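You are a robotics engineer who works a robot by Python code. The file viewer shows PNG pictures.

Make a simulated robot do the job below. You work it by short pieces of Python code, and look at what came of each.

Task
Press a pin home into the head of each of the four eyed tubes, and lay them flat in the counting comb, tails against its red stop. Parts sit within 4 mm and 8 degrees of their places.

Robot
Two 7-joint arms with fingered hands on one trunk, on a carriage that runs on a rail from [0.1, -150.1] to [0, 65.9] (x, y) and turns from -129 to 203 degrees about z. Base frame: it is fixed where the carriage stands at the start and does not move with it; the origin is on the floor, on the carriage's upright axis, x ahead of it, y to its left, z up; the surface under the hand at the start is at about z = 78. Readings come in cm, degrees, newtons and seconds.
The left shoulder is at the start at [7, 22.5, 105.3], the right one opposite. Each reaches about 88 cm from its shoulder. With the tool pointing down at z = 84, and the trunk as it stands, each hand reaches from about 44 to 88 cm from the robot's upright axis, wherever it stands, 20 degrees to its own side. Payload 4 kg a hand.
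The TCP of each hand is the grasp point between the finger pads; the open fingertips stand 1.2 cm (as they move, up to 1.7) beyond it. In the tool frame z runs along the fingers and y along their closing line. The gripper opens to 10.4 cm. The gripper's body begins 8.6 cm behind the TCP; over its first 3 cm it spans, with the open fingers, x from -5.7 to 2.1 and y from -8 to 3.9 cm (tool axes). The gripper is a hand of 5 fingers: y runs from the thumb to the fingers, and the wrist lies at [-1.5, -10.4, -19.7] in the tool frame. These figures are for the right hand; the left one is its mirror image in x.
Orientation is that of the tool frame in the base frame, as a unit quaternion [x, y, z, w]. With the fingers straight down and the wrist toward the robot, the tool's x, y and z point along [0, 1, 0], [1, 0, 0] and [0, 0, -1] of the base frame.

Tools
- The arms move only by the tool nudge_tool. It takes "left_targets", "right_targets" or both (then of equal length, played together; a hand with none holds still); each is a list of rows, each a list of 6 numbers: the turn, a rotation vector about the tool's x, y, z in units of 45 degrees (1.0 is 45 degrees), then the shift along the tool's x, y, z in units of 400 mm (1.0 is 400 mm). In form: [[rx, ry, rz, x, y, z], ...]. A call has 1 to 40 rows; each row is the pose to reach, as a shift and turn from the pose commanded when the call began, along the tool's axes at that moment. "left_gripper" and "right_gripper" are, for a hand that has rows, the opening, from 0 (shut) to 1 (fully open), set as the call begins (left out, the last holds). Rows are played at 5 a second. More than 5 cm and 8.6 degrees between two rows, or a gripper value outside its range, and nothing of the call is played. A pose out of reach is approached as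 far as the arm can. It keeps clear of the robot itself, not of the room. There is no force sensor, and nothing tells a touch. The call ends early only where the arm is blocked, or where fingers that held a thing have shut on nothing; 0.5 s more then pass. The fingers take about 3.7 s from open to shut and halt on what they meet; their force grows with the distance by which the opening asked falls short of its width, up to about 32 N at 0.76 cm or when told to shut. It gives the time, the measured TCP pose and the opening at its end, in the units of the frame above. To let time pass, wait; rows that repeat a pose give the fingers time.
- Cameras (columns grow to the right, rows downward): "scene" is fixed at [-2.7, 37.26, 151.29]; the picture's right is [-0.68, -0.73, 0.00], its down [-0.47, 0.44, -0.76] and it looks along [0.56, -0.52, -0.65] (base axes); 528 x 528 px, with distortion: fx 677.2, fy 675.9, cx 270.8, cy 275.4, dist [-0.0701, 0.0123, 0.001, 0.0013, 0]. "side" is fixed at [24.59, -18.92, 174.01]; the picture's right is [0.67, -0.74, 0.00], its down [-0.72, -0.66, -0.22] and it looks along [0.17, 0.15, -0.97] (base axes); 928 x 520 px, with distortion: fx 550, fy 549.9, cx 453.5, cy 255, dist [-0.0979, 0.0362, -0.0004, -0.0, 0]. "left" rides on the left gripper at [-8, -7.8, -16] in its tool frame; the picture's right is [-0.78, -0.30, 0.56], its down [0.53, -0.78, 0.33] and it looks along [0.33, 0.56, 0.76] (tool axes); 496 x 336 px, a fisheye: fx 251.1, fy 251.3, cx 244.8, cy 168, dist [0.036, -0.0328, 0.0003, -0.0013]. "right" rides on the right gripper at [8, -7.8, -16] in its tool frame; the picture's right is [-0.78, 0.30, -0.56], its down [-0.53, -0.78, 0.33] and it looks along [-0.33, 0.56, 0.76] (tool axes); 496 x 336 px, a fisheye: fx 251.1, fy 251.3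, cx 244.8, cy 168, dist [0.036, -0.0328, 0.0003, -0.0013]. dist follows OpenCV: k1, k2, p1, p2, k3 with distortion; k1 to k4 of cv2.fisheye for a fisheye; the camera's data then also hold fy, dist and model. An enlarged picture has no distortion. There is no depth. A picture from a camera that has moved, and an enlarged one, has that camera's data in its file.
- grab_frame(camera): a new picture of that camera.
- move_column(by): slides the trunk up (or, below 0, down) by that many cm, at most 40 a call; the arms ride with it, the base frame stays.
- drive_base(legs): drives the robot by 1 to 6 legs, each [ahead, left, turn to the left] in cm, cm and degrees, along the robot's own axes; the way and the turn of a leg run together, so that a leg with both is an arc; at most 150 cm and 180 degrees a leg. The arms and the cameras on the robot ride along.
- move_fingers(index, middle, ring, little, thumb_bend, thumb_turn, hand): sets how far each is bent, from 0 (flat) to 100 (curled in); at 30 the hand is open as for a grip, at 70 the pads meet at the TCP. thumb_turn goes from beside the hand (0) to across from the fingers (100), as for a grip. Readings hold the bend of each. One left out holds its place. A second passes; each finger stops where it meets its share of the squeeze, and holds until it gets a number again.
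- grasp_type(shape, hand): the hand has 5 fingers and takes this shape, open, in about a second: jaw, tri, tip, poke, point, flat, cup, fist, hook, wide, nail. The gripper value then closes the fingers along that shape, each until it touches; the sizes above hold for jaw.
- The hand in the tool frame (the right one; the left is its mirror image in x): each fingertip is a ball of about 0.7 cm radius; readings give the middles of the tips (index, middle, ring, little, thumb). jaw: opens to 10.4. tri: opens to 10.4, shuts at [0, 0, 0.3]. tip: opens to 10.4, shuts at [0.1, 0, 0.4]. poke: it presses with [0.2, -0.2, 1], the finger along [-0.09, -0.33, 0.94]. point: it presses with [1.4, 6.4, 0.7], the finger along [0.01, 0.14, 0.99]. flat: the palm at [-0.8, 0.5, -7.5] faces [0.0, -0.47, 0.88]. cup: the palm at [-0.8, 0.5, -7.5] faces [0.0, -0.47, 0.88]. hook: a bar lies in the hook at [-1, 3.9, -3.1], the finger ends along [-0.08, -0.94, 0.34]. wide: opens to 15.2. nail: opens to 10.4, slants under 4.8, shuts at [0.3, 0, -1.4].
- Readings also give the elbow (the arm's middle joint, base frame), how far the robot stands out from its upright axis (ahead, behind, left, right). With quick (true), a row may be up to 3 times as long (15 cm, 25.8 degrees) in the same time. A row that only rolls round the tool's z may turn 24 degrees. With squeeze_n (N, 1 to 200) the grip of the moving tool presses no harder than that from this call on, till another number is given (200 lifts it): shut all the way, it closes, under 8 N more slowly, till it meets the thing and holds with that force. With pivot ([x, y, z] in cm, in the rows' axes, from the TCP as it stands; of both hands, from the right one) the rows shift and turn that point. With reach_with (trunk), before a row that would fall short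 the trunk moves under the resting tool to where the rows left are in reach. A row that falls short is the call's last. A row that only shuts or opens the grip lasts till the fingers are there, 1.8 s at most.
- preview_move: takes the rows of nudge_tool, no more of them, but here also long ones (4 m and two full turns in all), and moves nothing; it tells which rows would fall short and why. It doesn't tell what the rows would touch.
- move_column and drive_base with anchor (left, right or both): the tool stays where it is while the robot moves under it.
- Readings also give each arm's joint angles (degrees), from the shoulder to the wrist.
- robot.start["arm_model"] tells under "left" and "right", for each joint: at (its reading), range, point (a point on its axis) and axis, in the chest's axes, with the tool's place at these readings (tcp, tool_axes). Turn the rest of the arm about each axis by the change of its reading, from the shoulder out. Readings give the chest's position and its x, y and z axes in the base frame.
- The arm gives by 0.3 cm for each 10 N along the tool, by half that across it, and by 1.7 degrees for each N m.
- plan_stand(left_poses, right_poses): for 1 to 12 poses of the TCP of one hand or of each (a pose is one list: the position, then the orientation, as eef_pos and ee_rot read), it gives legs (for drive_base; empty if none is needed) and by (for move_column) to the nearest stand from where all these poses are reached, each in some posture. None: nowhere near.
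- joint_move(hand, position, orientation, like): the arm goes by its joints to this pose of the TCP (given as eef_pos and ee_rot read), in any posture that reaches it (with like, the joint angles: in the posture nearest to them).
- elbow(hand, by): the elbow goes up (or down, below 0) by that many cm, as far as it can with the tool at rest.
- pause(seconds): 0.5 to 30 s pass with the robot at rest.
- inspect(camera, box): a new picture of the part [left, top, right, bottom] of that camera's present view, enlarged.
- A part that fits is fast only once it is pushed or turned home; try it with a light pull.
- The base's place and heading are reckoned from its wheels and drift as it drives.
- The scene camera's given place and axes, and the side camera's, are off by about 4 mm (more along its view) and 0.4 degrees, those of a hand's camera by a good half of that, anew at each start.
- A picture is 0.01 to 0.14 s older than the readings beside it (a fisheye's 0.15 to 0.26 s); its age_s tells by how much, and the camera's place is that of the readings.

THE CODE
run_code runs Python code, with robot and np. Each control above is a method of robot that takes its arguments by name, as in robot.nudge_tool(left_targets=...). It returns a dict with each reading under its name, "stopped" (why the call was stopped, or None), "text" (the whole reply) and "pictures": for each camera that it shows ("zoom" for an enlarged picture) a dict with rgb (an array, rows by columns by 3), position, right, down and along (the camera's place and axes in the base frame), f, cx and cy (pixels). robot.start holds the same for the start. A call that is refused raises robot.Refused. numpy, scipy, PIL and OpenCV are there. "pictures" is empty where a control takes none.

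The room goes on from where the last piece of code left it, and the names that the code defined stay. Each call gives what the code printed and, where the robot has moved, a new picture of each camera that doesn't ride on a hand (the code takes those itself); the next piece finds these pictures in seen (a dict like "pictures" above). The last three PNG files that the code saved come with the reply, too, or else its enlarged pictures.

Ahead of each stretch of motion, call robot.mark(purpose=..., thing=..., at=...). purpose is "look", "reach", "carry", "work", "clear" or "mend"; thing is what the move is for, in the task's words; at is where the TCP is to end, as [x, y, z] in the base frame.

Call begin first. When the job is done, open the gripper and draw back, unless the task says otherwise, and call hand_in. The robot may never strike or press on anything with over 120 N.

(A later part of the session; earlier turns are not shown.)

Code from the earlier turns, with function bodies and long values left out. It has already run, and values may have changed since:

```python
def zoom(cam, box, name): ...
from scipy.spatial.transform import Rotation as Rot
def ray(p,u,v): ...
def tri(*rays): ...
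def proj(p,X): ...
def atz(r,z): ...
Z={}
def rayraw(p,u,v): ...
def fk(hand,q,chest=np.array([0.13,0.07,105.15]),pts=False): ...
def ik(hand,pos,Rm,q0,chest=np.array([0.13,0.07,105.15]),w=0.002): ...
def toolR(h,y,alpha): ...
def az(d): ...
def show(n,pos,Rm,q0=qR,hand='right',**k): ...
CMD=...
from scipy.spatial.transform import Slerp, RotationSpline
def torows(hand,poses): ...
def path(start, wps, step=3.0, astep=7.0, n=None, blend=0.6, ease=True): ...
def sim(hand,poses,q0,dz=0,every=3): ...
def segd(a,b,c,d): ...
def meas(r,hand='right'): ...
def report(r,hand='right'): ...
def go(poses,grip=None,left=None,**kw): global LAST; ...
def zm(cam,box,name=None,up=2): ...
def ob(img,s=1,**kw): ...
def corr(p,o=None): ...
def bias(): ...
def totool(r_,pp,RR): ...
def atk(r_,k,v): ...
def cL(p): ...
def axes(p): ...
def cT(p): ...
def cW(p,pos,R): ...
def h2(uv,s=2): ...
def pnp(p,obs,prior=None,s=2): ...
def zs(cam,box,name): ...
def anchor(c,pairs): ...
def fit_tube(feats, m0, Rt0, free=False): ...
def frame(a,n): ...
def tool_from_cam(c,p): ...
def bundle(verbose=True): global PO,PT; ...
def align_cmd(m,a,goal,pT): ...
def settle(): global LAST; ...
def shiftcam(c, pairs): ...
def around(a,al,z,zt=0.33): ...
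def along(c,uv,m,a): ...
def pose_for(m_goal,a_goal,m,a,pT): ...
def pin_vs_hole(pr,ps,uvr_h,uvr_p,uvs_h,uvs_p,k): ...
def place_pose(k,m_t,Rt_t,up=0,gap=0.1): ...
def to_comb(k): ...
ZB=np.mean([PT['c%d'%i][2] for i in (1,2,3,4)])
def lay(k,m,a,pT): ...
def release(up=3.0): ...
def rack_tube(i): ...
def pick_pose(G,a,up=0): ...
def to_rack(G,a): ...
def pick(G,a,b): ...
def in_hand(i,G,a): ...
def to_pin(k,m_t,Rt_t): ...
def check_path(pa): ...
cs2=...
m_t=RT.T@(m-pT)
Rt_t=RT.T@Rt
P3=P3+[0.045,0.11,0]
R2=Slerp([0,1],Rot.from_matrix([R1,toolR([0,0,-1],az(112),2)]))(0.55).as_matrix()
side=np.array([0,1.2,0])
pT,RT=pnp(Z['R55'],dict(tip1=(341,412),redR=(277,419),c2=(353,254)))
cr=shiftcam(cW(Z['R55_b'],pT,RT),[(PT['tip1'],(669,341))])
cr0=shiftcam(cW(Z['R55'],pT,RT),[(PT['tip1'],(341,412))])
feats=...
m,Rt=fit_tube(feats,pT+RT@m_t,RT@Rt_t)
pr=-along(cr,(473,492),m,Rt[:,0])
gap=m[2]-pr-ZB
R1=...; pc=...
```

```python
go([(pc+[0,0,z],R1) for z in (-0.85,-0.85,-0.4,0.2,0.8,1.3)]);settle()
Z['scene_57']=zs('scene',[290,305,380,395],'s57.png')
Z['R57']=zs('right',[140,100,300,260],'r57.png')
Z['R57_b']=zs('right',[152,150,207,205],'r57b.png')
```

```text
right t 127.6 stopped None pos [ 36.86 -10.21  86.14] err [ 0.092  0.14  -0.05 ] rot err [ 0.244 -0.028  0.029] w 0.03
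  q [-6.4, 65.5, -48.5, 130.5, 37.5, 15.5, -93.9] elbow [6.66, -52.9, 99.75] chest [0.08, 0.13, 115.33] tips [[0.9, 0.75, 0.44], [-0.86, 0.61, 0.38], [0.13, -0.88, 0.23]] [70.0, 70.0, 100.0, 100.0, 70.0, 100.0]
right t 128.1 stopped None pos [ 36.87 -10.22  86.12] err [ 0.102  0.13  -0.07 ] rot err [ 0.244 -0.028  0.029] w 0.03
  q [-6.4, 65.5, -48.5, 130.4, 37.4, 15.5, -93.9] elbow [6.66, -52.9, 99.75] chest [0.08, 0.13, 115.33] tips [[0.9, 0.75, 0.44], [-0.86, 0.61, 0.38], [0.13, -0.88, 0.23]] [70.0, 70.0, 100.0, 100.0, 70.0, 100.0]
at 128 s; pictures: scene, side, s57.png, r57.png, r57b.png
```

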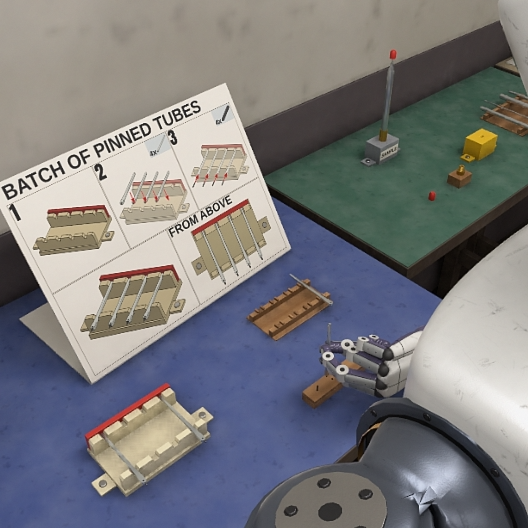

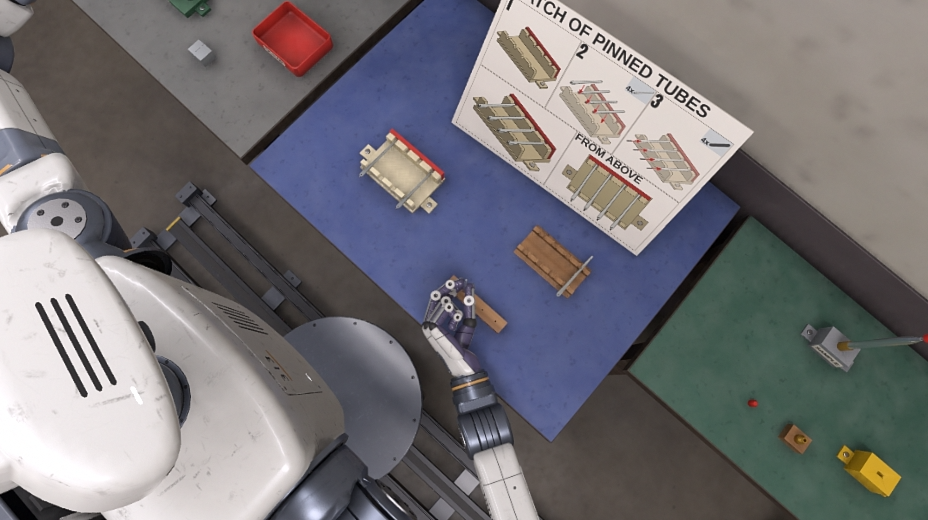

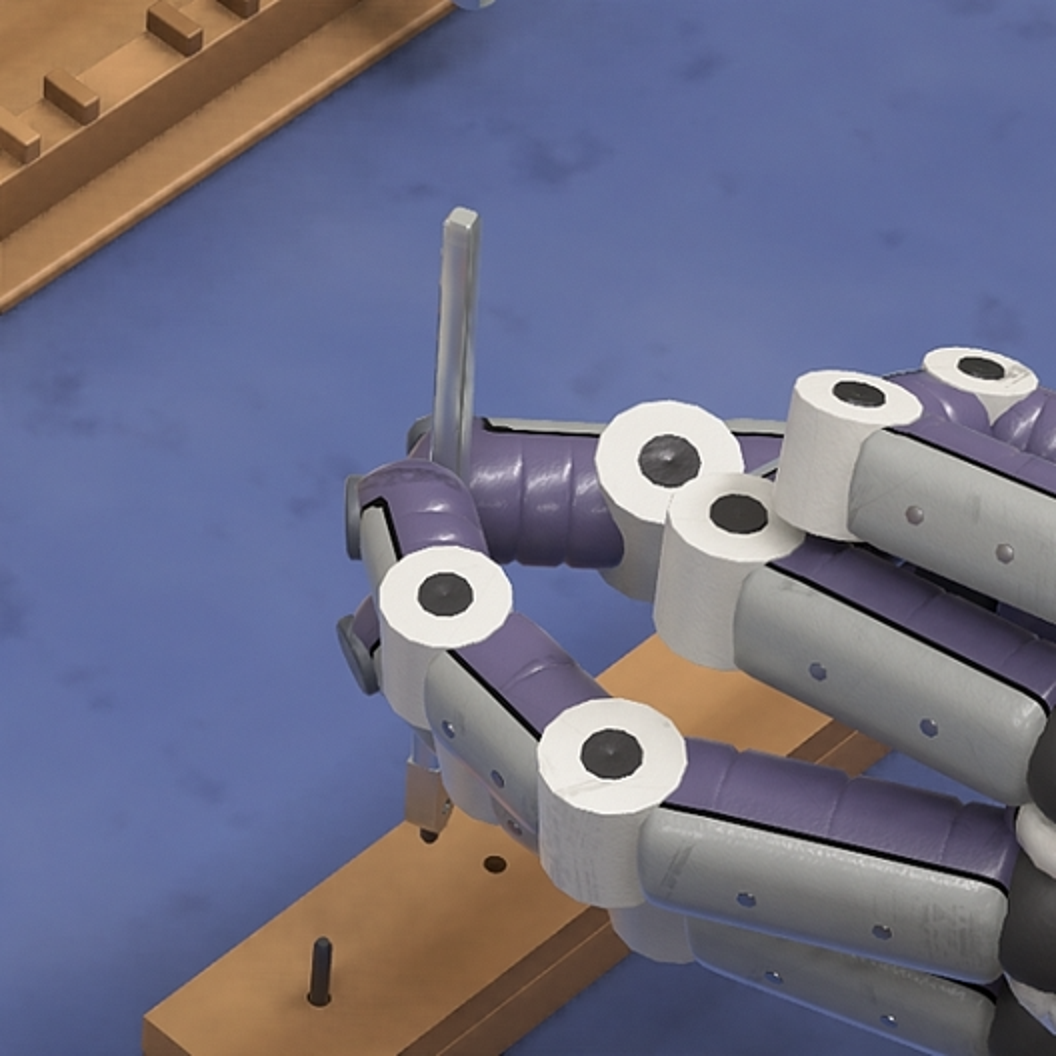

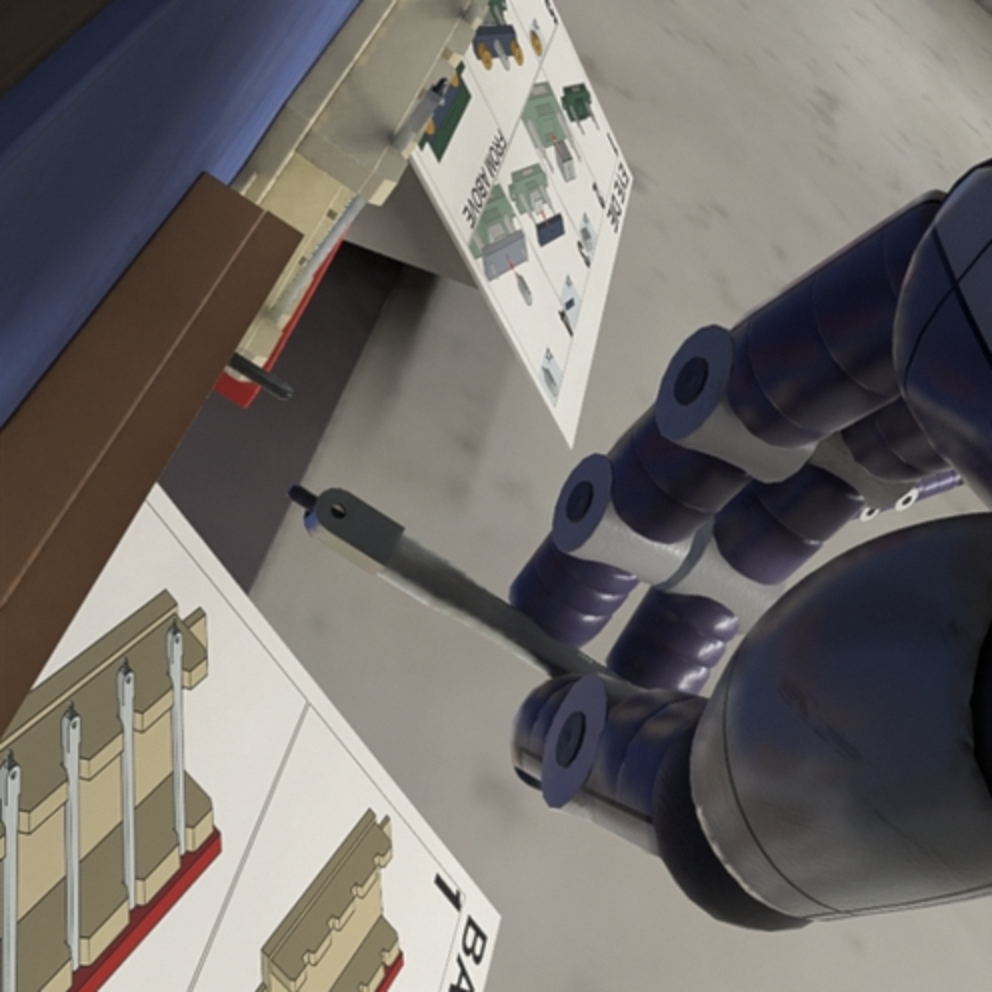

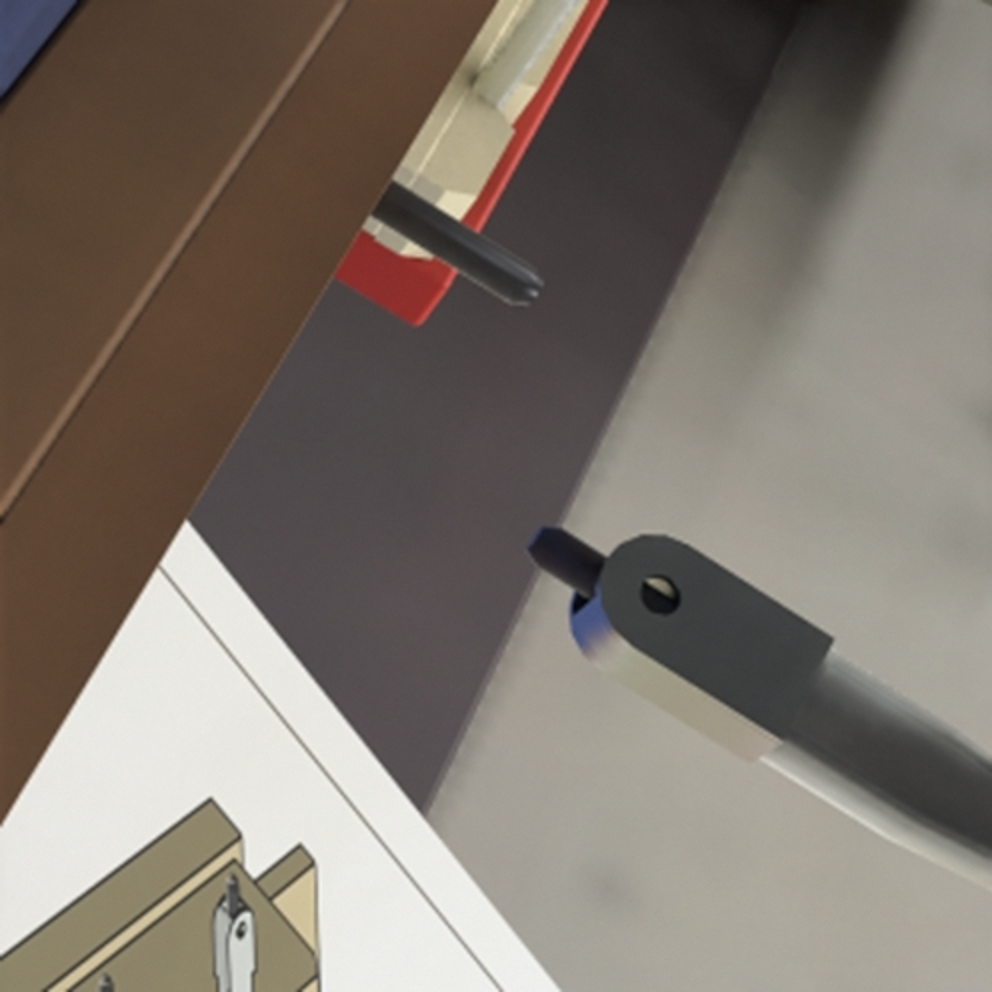

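```python
pT,RT=pnp(Z['R57'],dict(tip1=(290,394),redR=(246,408),c2=(303,235)))
cr=shiftcam(cW(Z['R57_b'],pT,RT),[(PT['tip1'],(539,295))])
cr0=shiftcam(cW(Z['R57'],pT,RT),[(PT['tip1'],(290,394))])
feats=[(cr,'eye',-1,(660,595)),(cr,'cor',(-1,1),(835,640)),(cr,'cor',(-1,-1),(783,739)),(cr,'cor',(1,-1),(753,763)),(cr0,'line',0,(490,621)),(cs2,'tail',0,(462,217)),(cs2,'eye',-1,(447,809)),(cs2,'cor',(1,1),(408,763)),(cs2,'cor',(-1,1),(437,774))]
m,Rt=fit_tube(feats,pT+RT@m_t,RT@Rt_t)
pr=-along(cr,(534,538),m,Rt[:,0]);print('protrusion',pr,'gap',m[2]-pr-ZB)
m_t=RT.T@(m-pT);Rt_t=RT.T@Rt;print(m_t,Rt_t)
pa=to_comb(2);ok=check_path(pa);cams=np.array([p_+R_@np.array([10.3,-8,-16.8]) for p_,R_ in pa]);camok=((cams[:,0]<25.5)|(cams[:,2]>81.5)).all()
if ok and camok and pr<0.41:
    robot.mark(purpose='carry',thing='pinned eyed tube',at=list(map(float,pa[-1][0])))
    go(pa);settle()
    Z['scene_58']=zs('scene',[75,370,225,505],'s58.png')
    Z['R58']=zs('right',[120,130,310,320],'r58.png')
    Z['L58']=zs('left',[305,240,395,325],'l58.png')
    c=cW(Z['R58'],*CMD['right'])
    print({n:tuple(map(int,(proj(c,PT[n])*2).round())) for n in ['f01c','f01d','f12a','f12b','f12c','f12d','f23a','f23b','f23c','f23d','screwL','screwR','tabR1','tabR2','redR']})
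```

```text
pnp [ 0.043 -0.061 -0.066  0.147 -0.154  0.041] res 0.219289718411801
shift [-0.002  0.005 -0.035] [array([0., 0.])]
shift [ 0.004 -0.003 -0.003] [array([0., 0.])]
res [-0.1 -0.1 -0.9  0.1  0.4 -0.1 -0.4 -1.1  2.8 -0.  -0.7 -0.2 -1.3  0.2 -1.3  0.7 -1.3] 
mouth [ 36.991 -10.264  81.53 ] axis [ 0.03  -0.001  1.   ] n [ 0.943  0.331 -0.028]
protrusion 0.34941427621132587 gap 1.5332396761369722
[4.581 0.139 0.385] [[-1.    -0.007 -0.028]
 [-0.028 -0.046  0.999]
 [-0.008  0.999  0.046]]
cam [array([ 26.8, -10.1,  95.6]), array([27.9, -7.9, 97.2]), array([29.2, -5.7, 98.6]), array([30.7, -3.4, 99.9]), array([ 32.4,  -1.2, 101. ]), array([ 33.7,   0.6, 101. ]), array([34.5,  2. , 99.9]), array([34.5,  2.3, 98.7])]
head [array([ 36.9, -10.2,  82. ]), array([37.4, -8.6, 83.2]), array([38.6, -5.5, 84.4]), array([39.3, -2.2, 85.1]), array([39.2,  1.3, 85.1]), array([39.3,  4.8, 85.1]), array([39.6,  8.4, 85.2]), array([39.9, 11.1, 83.1])]
16 every row is in reach
right t 131.8 stopped None pos [44.6  11.26 81.98] err [ 0.119 -0.129 -0.217] rot err [ 0.103  0.036 -0.129] w 0.03
  q [39.3, 6.3, -50.7, 95.1, 57.7, -80.0, -30.7] elbow [29.9, -24.74, 90.02] chest [0.08, 0.12, 115.32] tips [[0.9, 0.75, 0.44], [-0.86, 0.61, 0.38], [0.13, -0.88, 0.23]] [70.0, 70.0, 100.0, 100.0, 70.0, 100.0]
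right t 132.3 stopped None pos [44.63 11.26 82.  ] err [ 0.149 -0.129 -0.197] rot err [ 0.105 -0.078 -0.131] w 0.03
  q [39.3, 6.3, -50.6, 95.1, 57.7, -79.9, -30.7] elbow [29.56, -24.8, 89.93] chest [0.08, 0.13, 115.32] tips [[0.9, 0.75, 0.44], [-0.86, 0.61, 0.38], [0.13, -0.88, 0.23]] [70.0, 70.0, 100.0, 100.0, 70.0, 100.0]
{'f01c': (565, 173), 'f01d': (596, 194), 'f12a': (546, 215), 'f12b': (578, 235), 'f12c': (508, 292), 'f12d': (543, 315), 'f23a': (486, 342), 'f23b': (521, 365), 'f23c': (441, 438), 'f23d': (479, 460), 'screwL': (683, 107), 'screwR': (429, 744), 'tabR1': (453, 829), 'tabR2': (337, 780), 'redR': (790, 782)}
at 132 s; pictures: scene, side, s58.png, r58.png, l58.png
```

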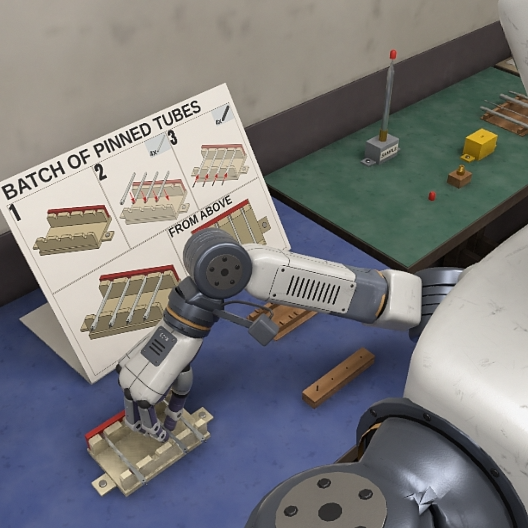

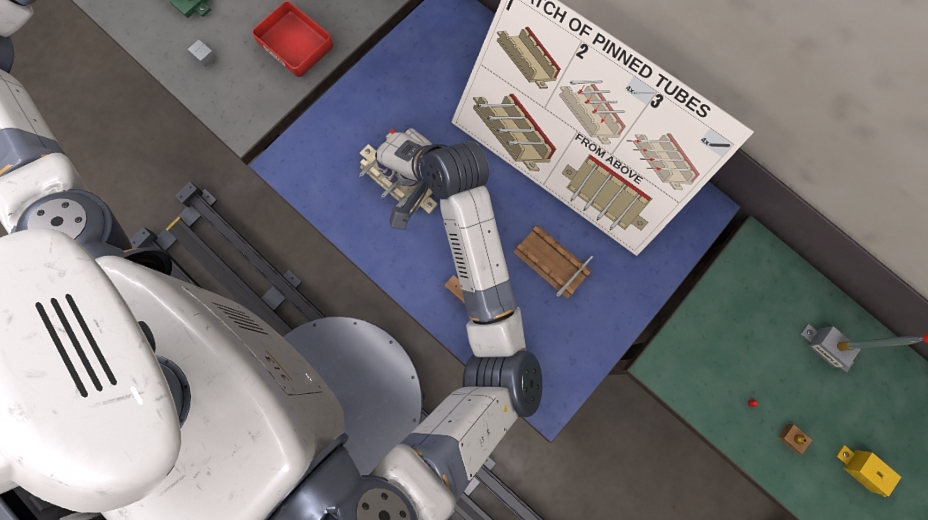

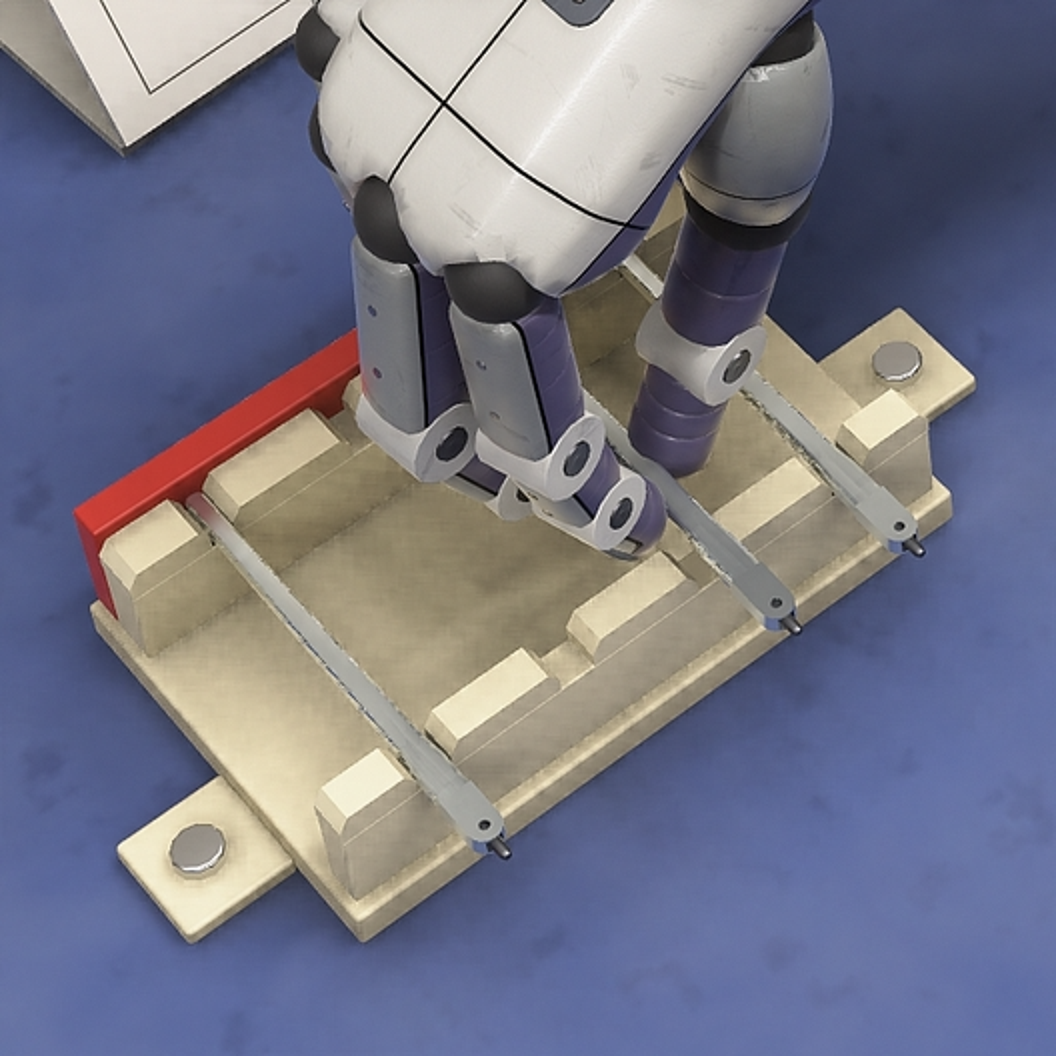

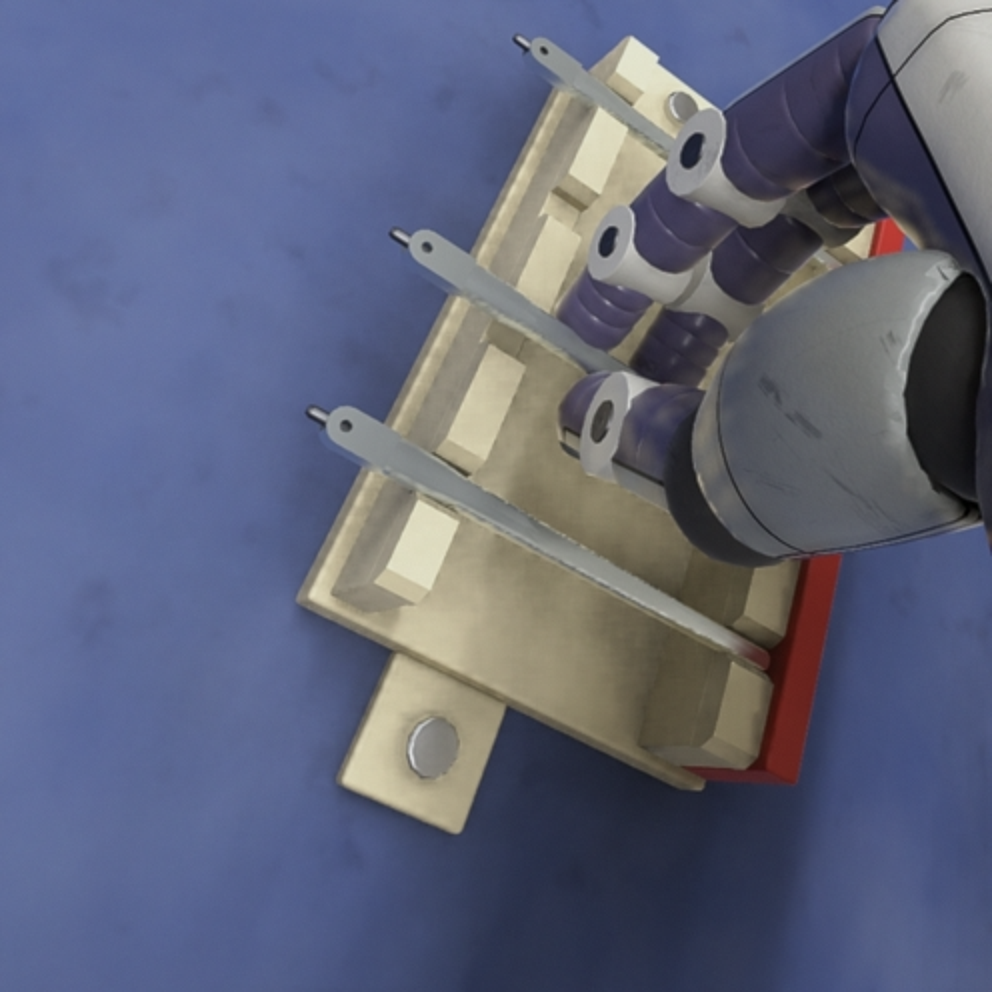

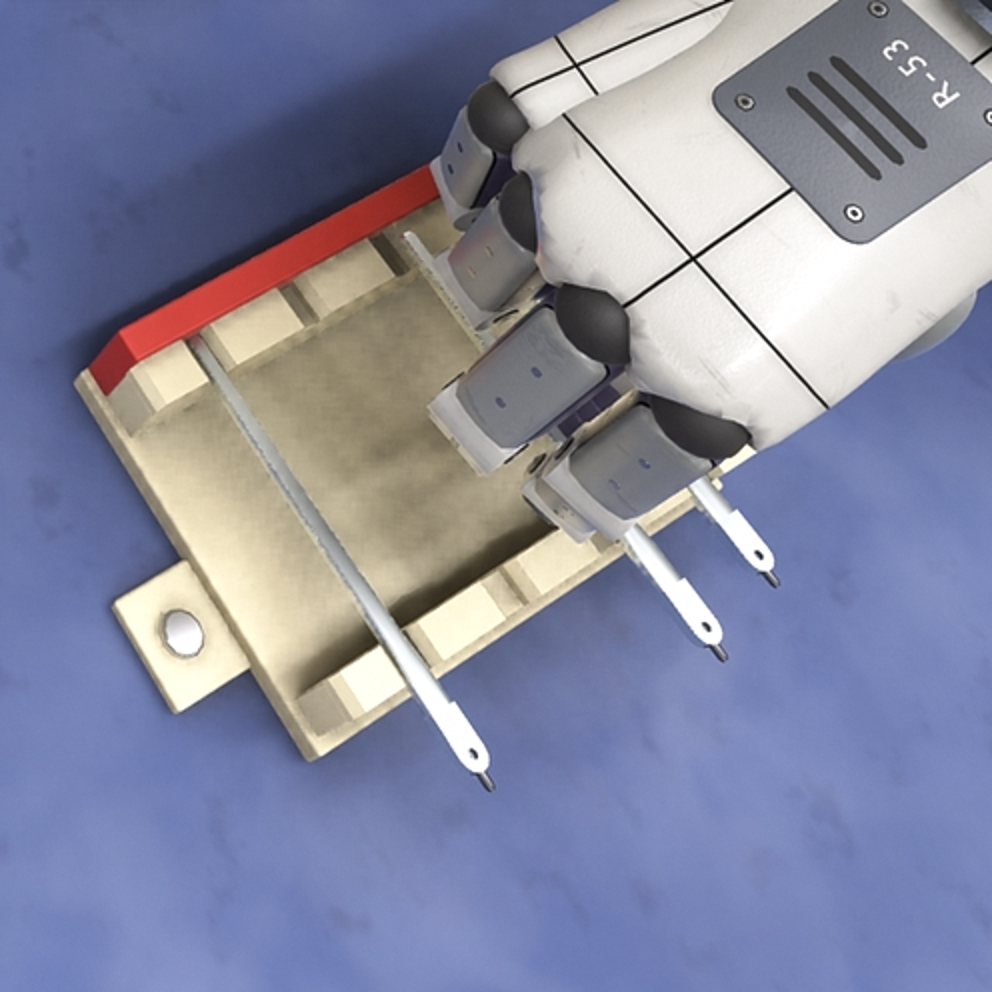

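```python
pT,RT=pnp(Z['R58'],dict(f01c=(567,172),f01d=(599,194),f12a=(548,214),f12b=(581,235),f23a=(489,343),f23b=(525,366),f23c=(444,439),f23d=(484,461),screwR=(433,747),tabR1=(458,833),tabR2=(340,782),redR=(796,785)))
print('pred',pT+RT@m_t,RT@Rt_t[:,0],pT+RT@(m_t+Rt_t[:,0]*9.6))
cr=cW(Z['R58'],pT,RT);cs=corr(Z['scene_58']);cl=cL(Z['L58'])
feats=[(cr,'eye',-1,(427,247)),(cs,'eye',-1,(776,603)),(cl,'eye',-1,(707,626)),(cl,'tail',0,(408,235)),(cr,'line',0,(580,350)),(cs,'line',0,(680,502))]
m,Rt=fit_tube(feats,pT+RT@m_t,RT@Rt_t)
print(m+Rt[:,0]*9.6)
if np.linalg.norm(m-(pT+RT@m_t))<0.3 and np.linalg.norm(Rt[:,0]-RT@Rt_t[:,0])<0.03:
    lay(2,m+[0.01,0,-0.03],Rt[:,0],pT)
    Z['scene_59']=zs('scene',[75,370,225,505],'s59.png')
    Z['R59']=zs('right',[120,130,310,320],'r59.png')
    Z['L59']=zs('left',[305,240,395,325],'l59.png')
```

```text
pnp [-0.01   0.026 -0.119  0.078  0.084 -0.06 ] res 0.6705804380123936
pred [39.884 11.447 81.738] [ 1.    -0.001 -0.001] [49.484 11.437 81.724]
res [-0.4 -0.7  0.1 -0.3  0.8  0.5 -0.9 -1.7 -0.9  0.9] 
mouth [39.854 11.413 81.905] axis [ 1.    -0.018  0.005] n [ 0.004 -0.014 -1.   ]
[49.453 11.237 81.95 ]
right t 133.5 stopped None pos [44.96 11.42 81.14] err [ 0.048 -0.055 -0.021] rot err [ 0.114 -0.366 -0.263] w 0.03
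  q [39.3, 6.1, -50.9, 93.0, 58.4, -79.0, -33.2] elbow [29.53, -24.63, 89.89] chest [0.08, 0.13, 115.32] tips [[0.9, 0.75, 0.44], [-0.86, 0.61, 0.38], [0.13, -0.88, 0.23]] [70.0, 70.0, 100.0, 100.0, 70.0, 100.0]
right t 134.0 stopped None pos [44.96 11.42 81.16] err [ 0.048 -0.055 -0.001] rot err [ 0.114 -0.366 -0.263] w 0.03
  q [39.3, 6.0, -50.9, 93.0, 58.4, -79.0, -33.2] elbow [29.53, -24.63, 89.89] chest [0.07, 0.13, 115.32] tips [[0.9, 0.75, 0.44], [-0.86, 0.61, 0.38], [0.13, -0.88, 0.23]] [70.0, 70.0, 100.0, 100.0, 70.0, 100.0]
at 134 s; pictures: scene, side, s59.png, r59.png, l59.png
```

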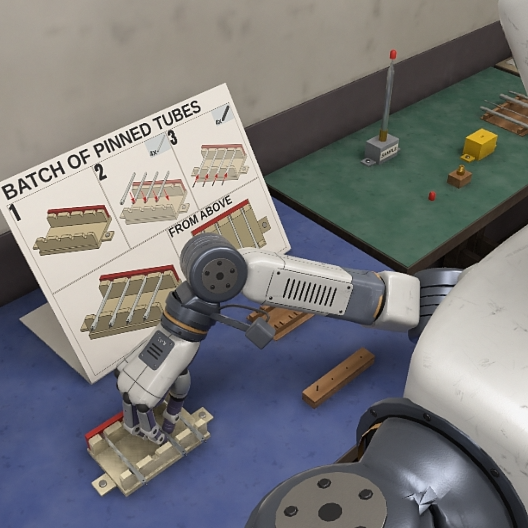

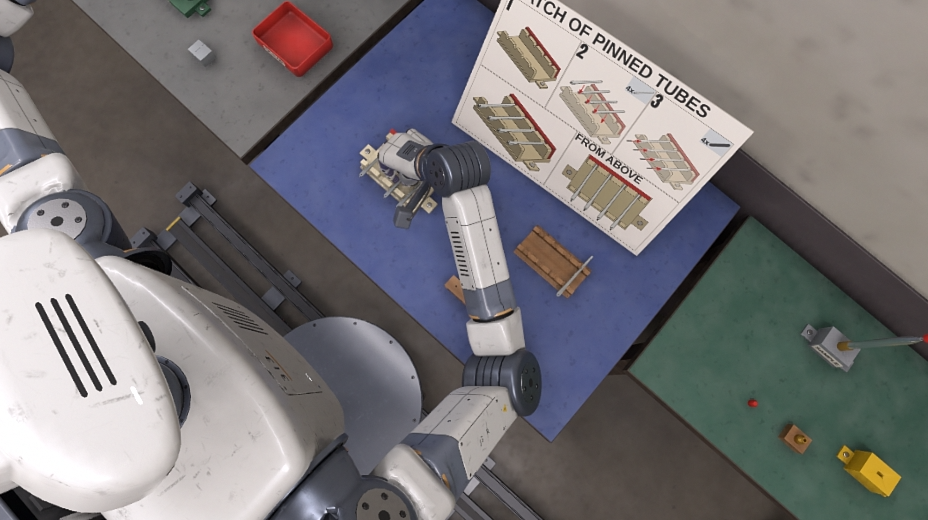

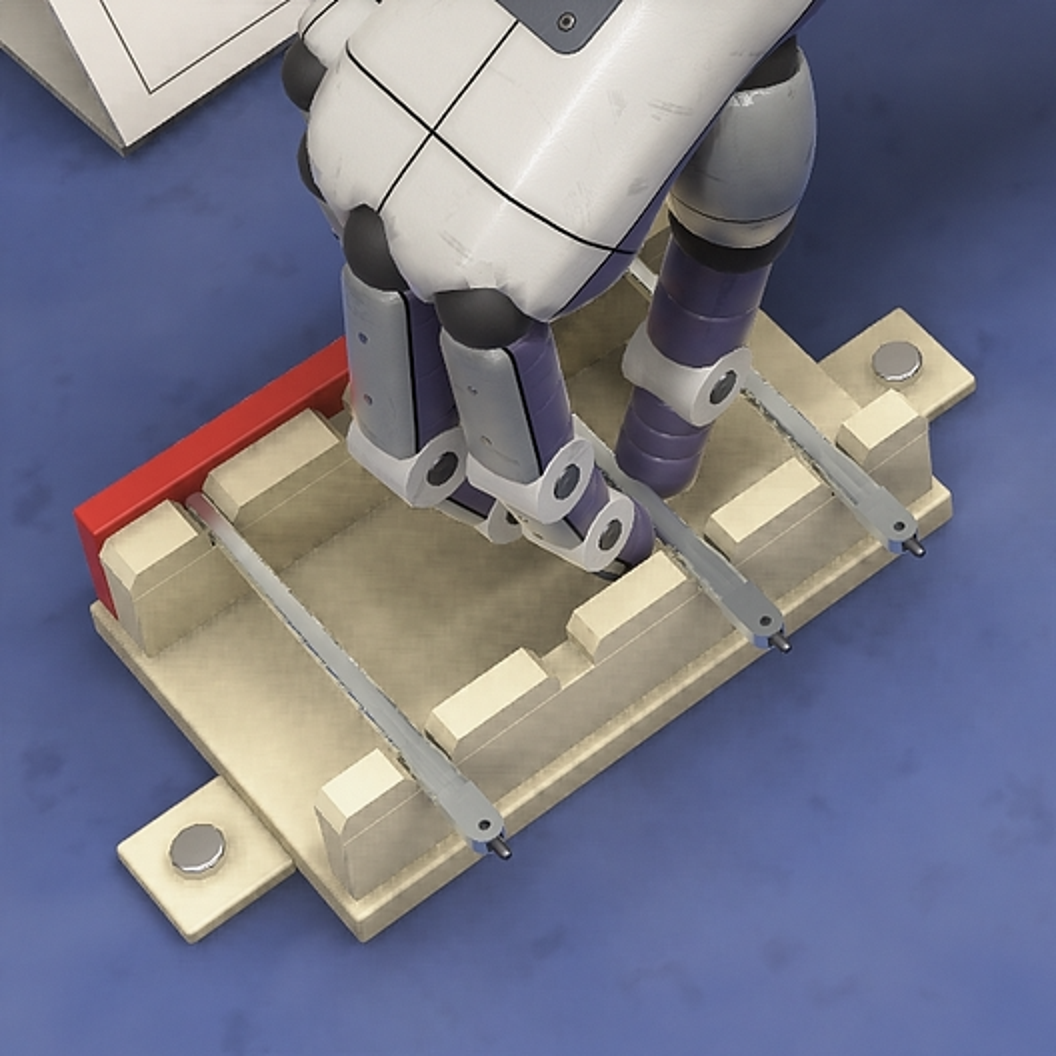

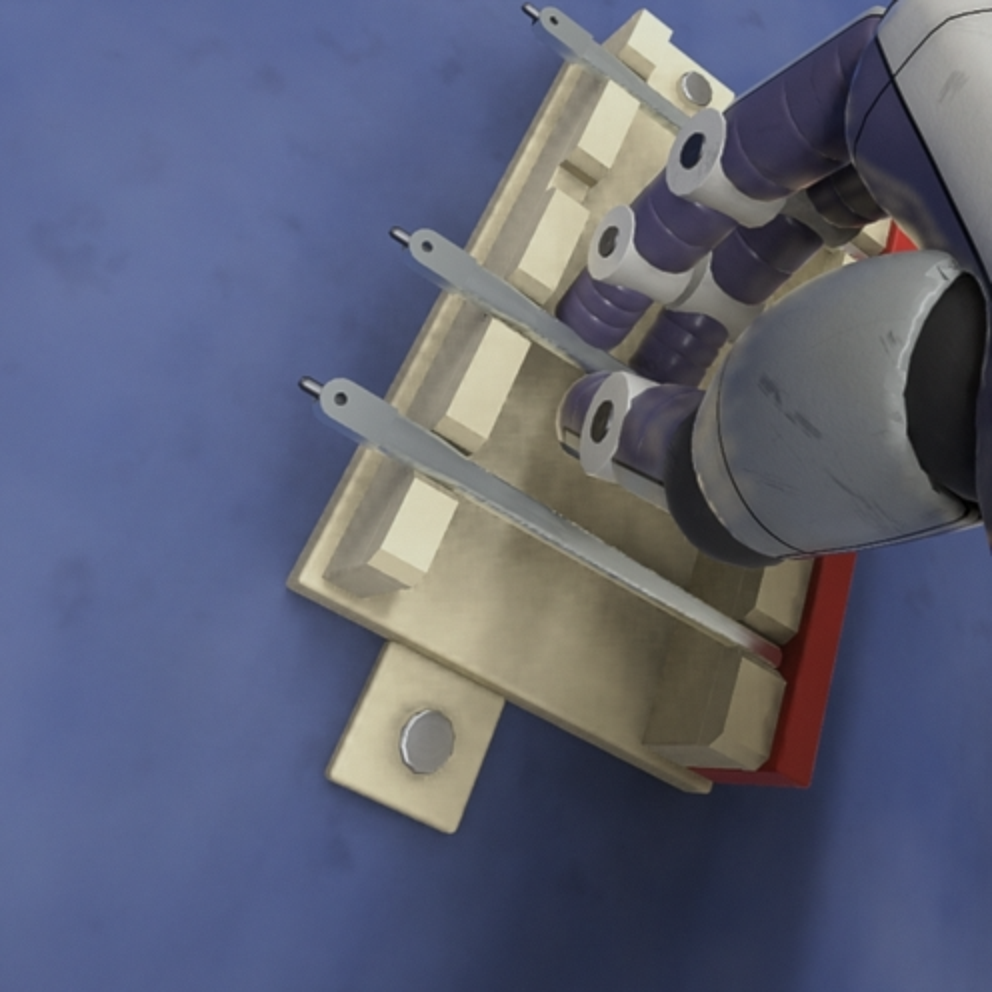

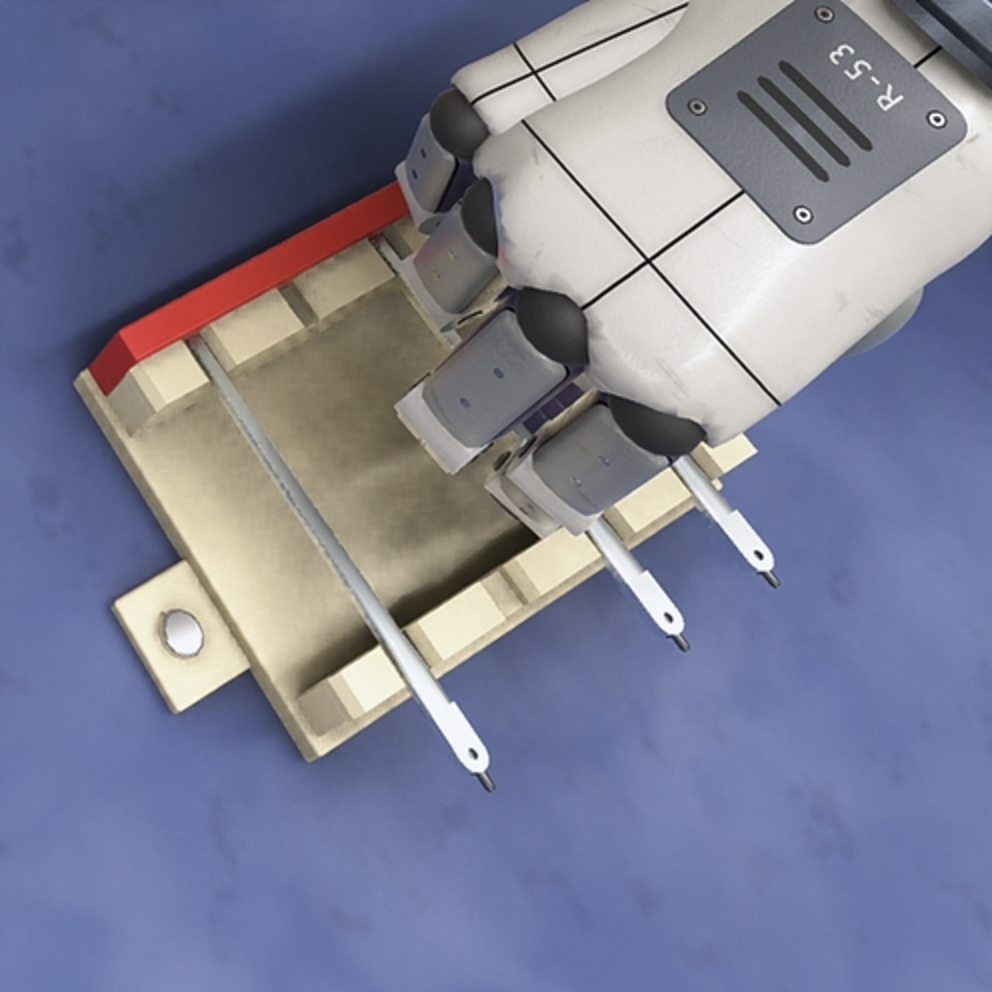

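```python
cs=corr(Z['scene_59']);cl=cL(Z['L59'])
for us,ul in (((484,825),(473,753)),((765,621),(668,617)),((899,526),(759,555))):
    print(tri(ray(cs,*h2(us)),ray(cl,*h2(ul))))
Z['L59_b']=zs('left',[318,250,352,284],'l59b.png')
```

```text
(array([40.586, 17.412, 81.062]), [0.011767400557624938, 0.011767400557628685])
(array([40.598, 11.426, 81.079]), [0.0013381852395590475, 0.0013381852395565783])
(array([40.581,  8.423, 81.063]), [0.005306823870774794, 0.005306823870772147])
at 134 s; pictures: l59b.png
```

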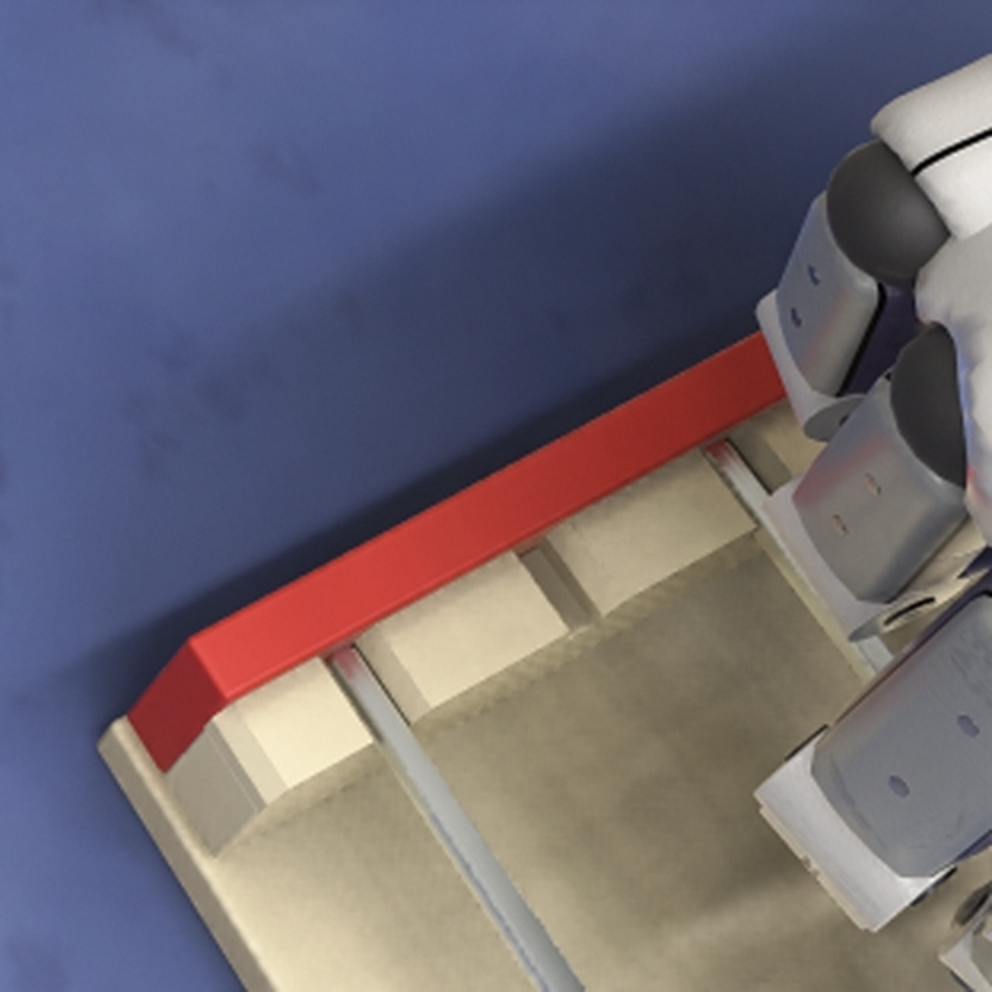

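```python
release()
Z['L60']=zs('left',[305,240,395,325],'l60.png')
G,a=rack_tube(4);pa=to_rack(G,a)
t=robot.preview_move(right_targets=torows('right',pa))['text'];print(len(pa),t.split('\n')[0],G,a)
if 'every row is in reach' in t:
    robot.mark(purpose='reach',thing='eyed tube',at=list(map(float,pick_pose(G,a)[0])))
    go(pa);settle()
    Z['R60']=zs('right',[120,130,320,330],'r60.png')
    Z['scene_60']=zs('scene',[75,370,225,505],'s60.png')
    c=cW(Z['R60'],*CMD['right'])
    print({n:(proj(c,PT[n])*2).round() for n in ['eye4','tail4','rb1','rb2','rb3']})
```

```text
right t 136.5 stopped None pos [45.   11.54 84.18] err [0.088 0.065 0.019] rot err [ 0.111 -0.366 -0.266] w 1.14
  q [41.7, 5.6, -49.9, 94.9, 59.5, -81.9, -30.5] elbow [30.69, -24.12, 90.97] chest [0.08, 0.13, 115.32] tips [[0.89, 1.32, 0.39], [-0.91, 1.35, 0.32], [0.0, -1.45, 0.31]] [65.0, 65.0, 95.0, 96.0, 66.0, 100.0]
13 every row is in reach [ 52.099 -22.653  79.655] [ 1.    -0.017  0.   ]
right t 139.5 stopped None pos [ 52.03 -22.63  81.41] err [-0.081 -0.021 -0.048] rot err [ 0.197 -0.032  0.227] w 1.14
  q [35.3, 39.2, -27.9, 86.6, 86.3, -89.1, -64.8] elbow [24.18, -43.06, 94.48] chest [0.08, 0.14, 115.32] tips [[0.89, 1.32, 0.39], [-0.91, 1.35, 0.32], [0.0, -1.45, 0.31]] [65.0, 65.0, 95.0, 96.0, 66.0, 100.0]
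right t 140.0 stopped None pos [ 52.03 -22.61  81.42] err [-0.081 -0.001 -0.038] rot err [ 0.197 -0.032  0.227] w 1.14
  q [35.3, 39.2, -27.9, 86.7, 86.3, -89.2, -64.7] elbow [24.18, -43.06, 94.48] chest [0.08, 0.13, 115.32] tips [[0.89, 1.32, 0.39], [-0.91, 1.35, 0.32], [0.0, -1.45, 0.31]] [65.0, 65.0, 95.0, 96.0, 66.0, 100.0]
{'eye4': array([372., 265.]), 'tail4': array([732., 470.]), 'rb1': array([542., -25.]), 'rb2': array([730., 105.]), 'rb3': array([349., 383.])}
at 140 s; pictures: scene, side, l60.png, r60.png, s60.png
```

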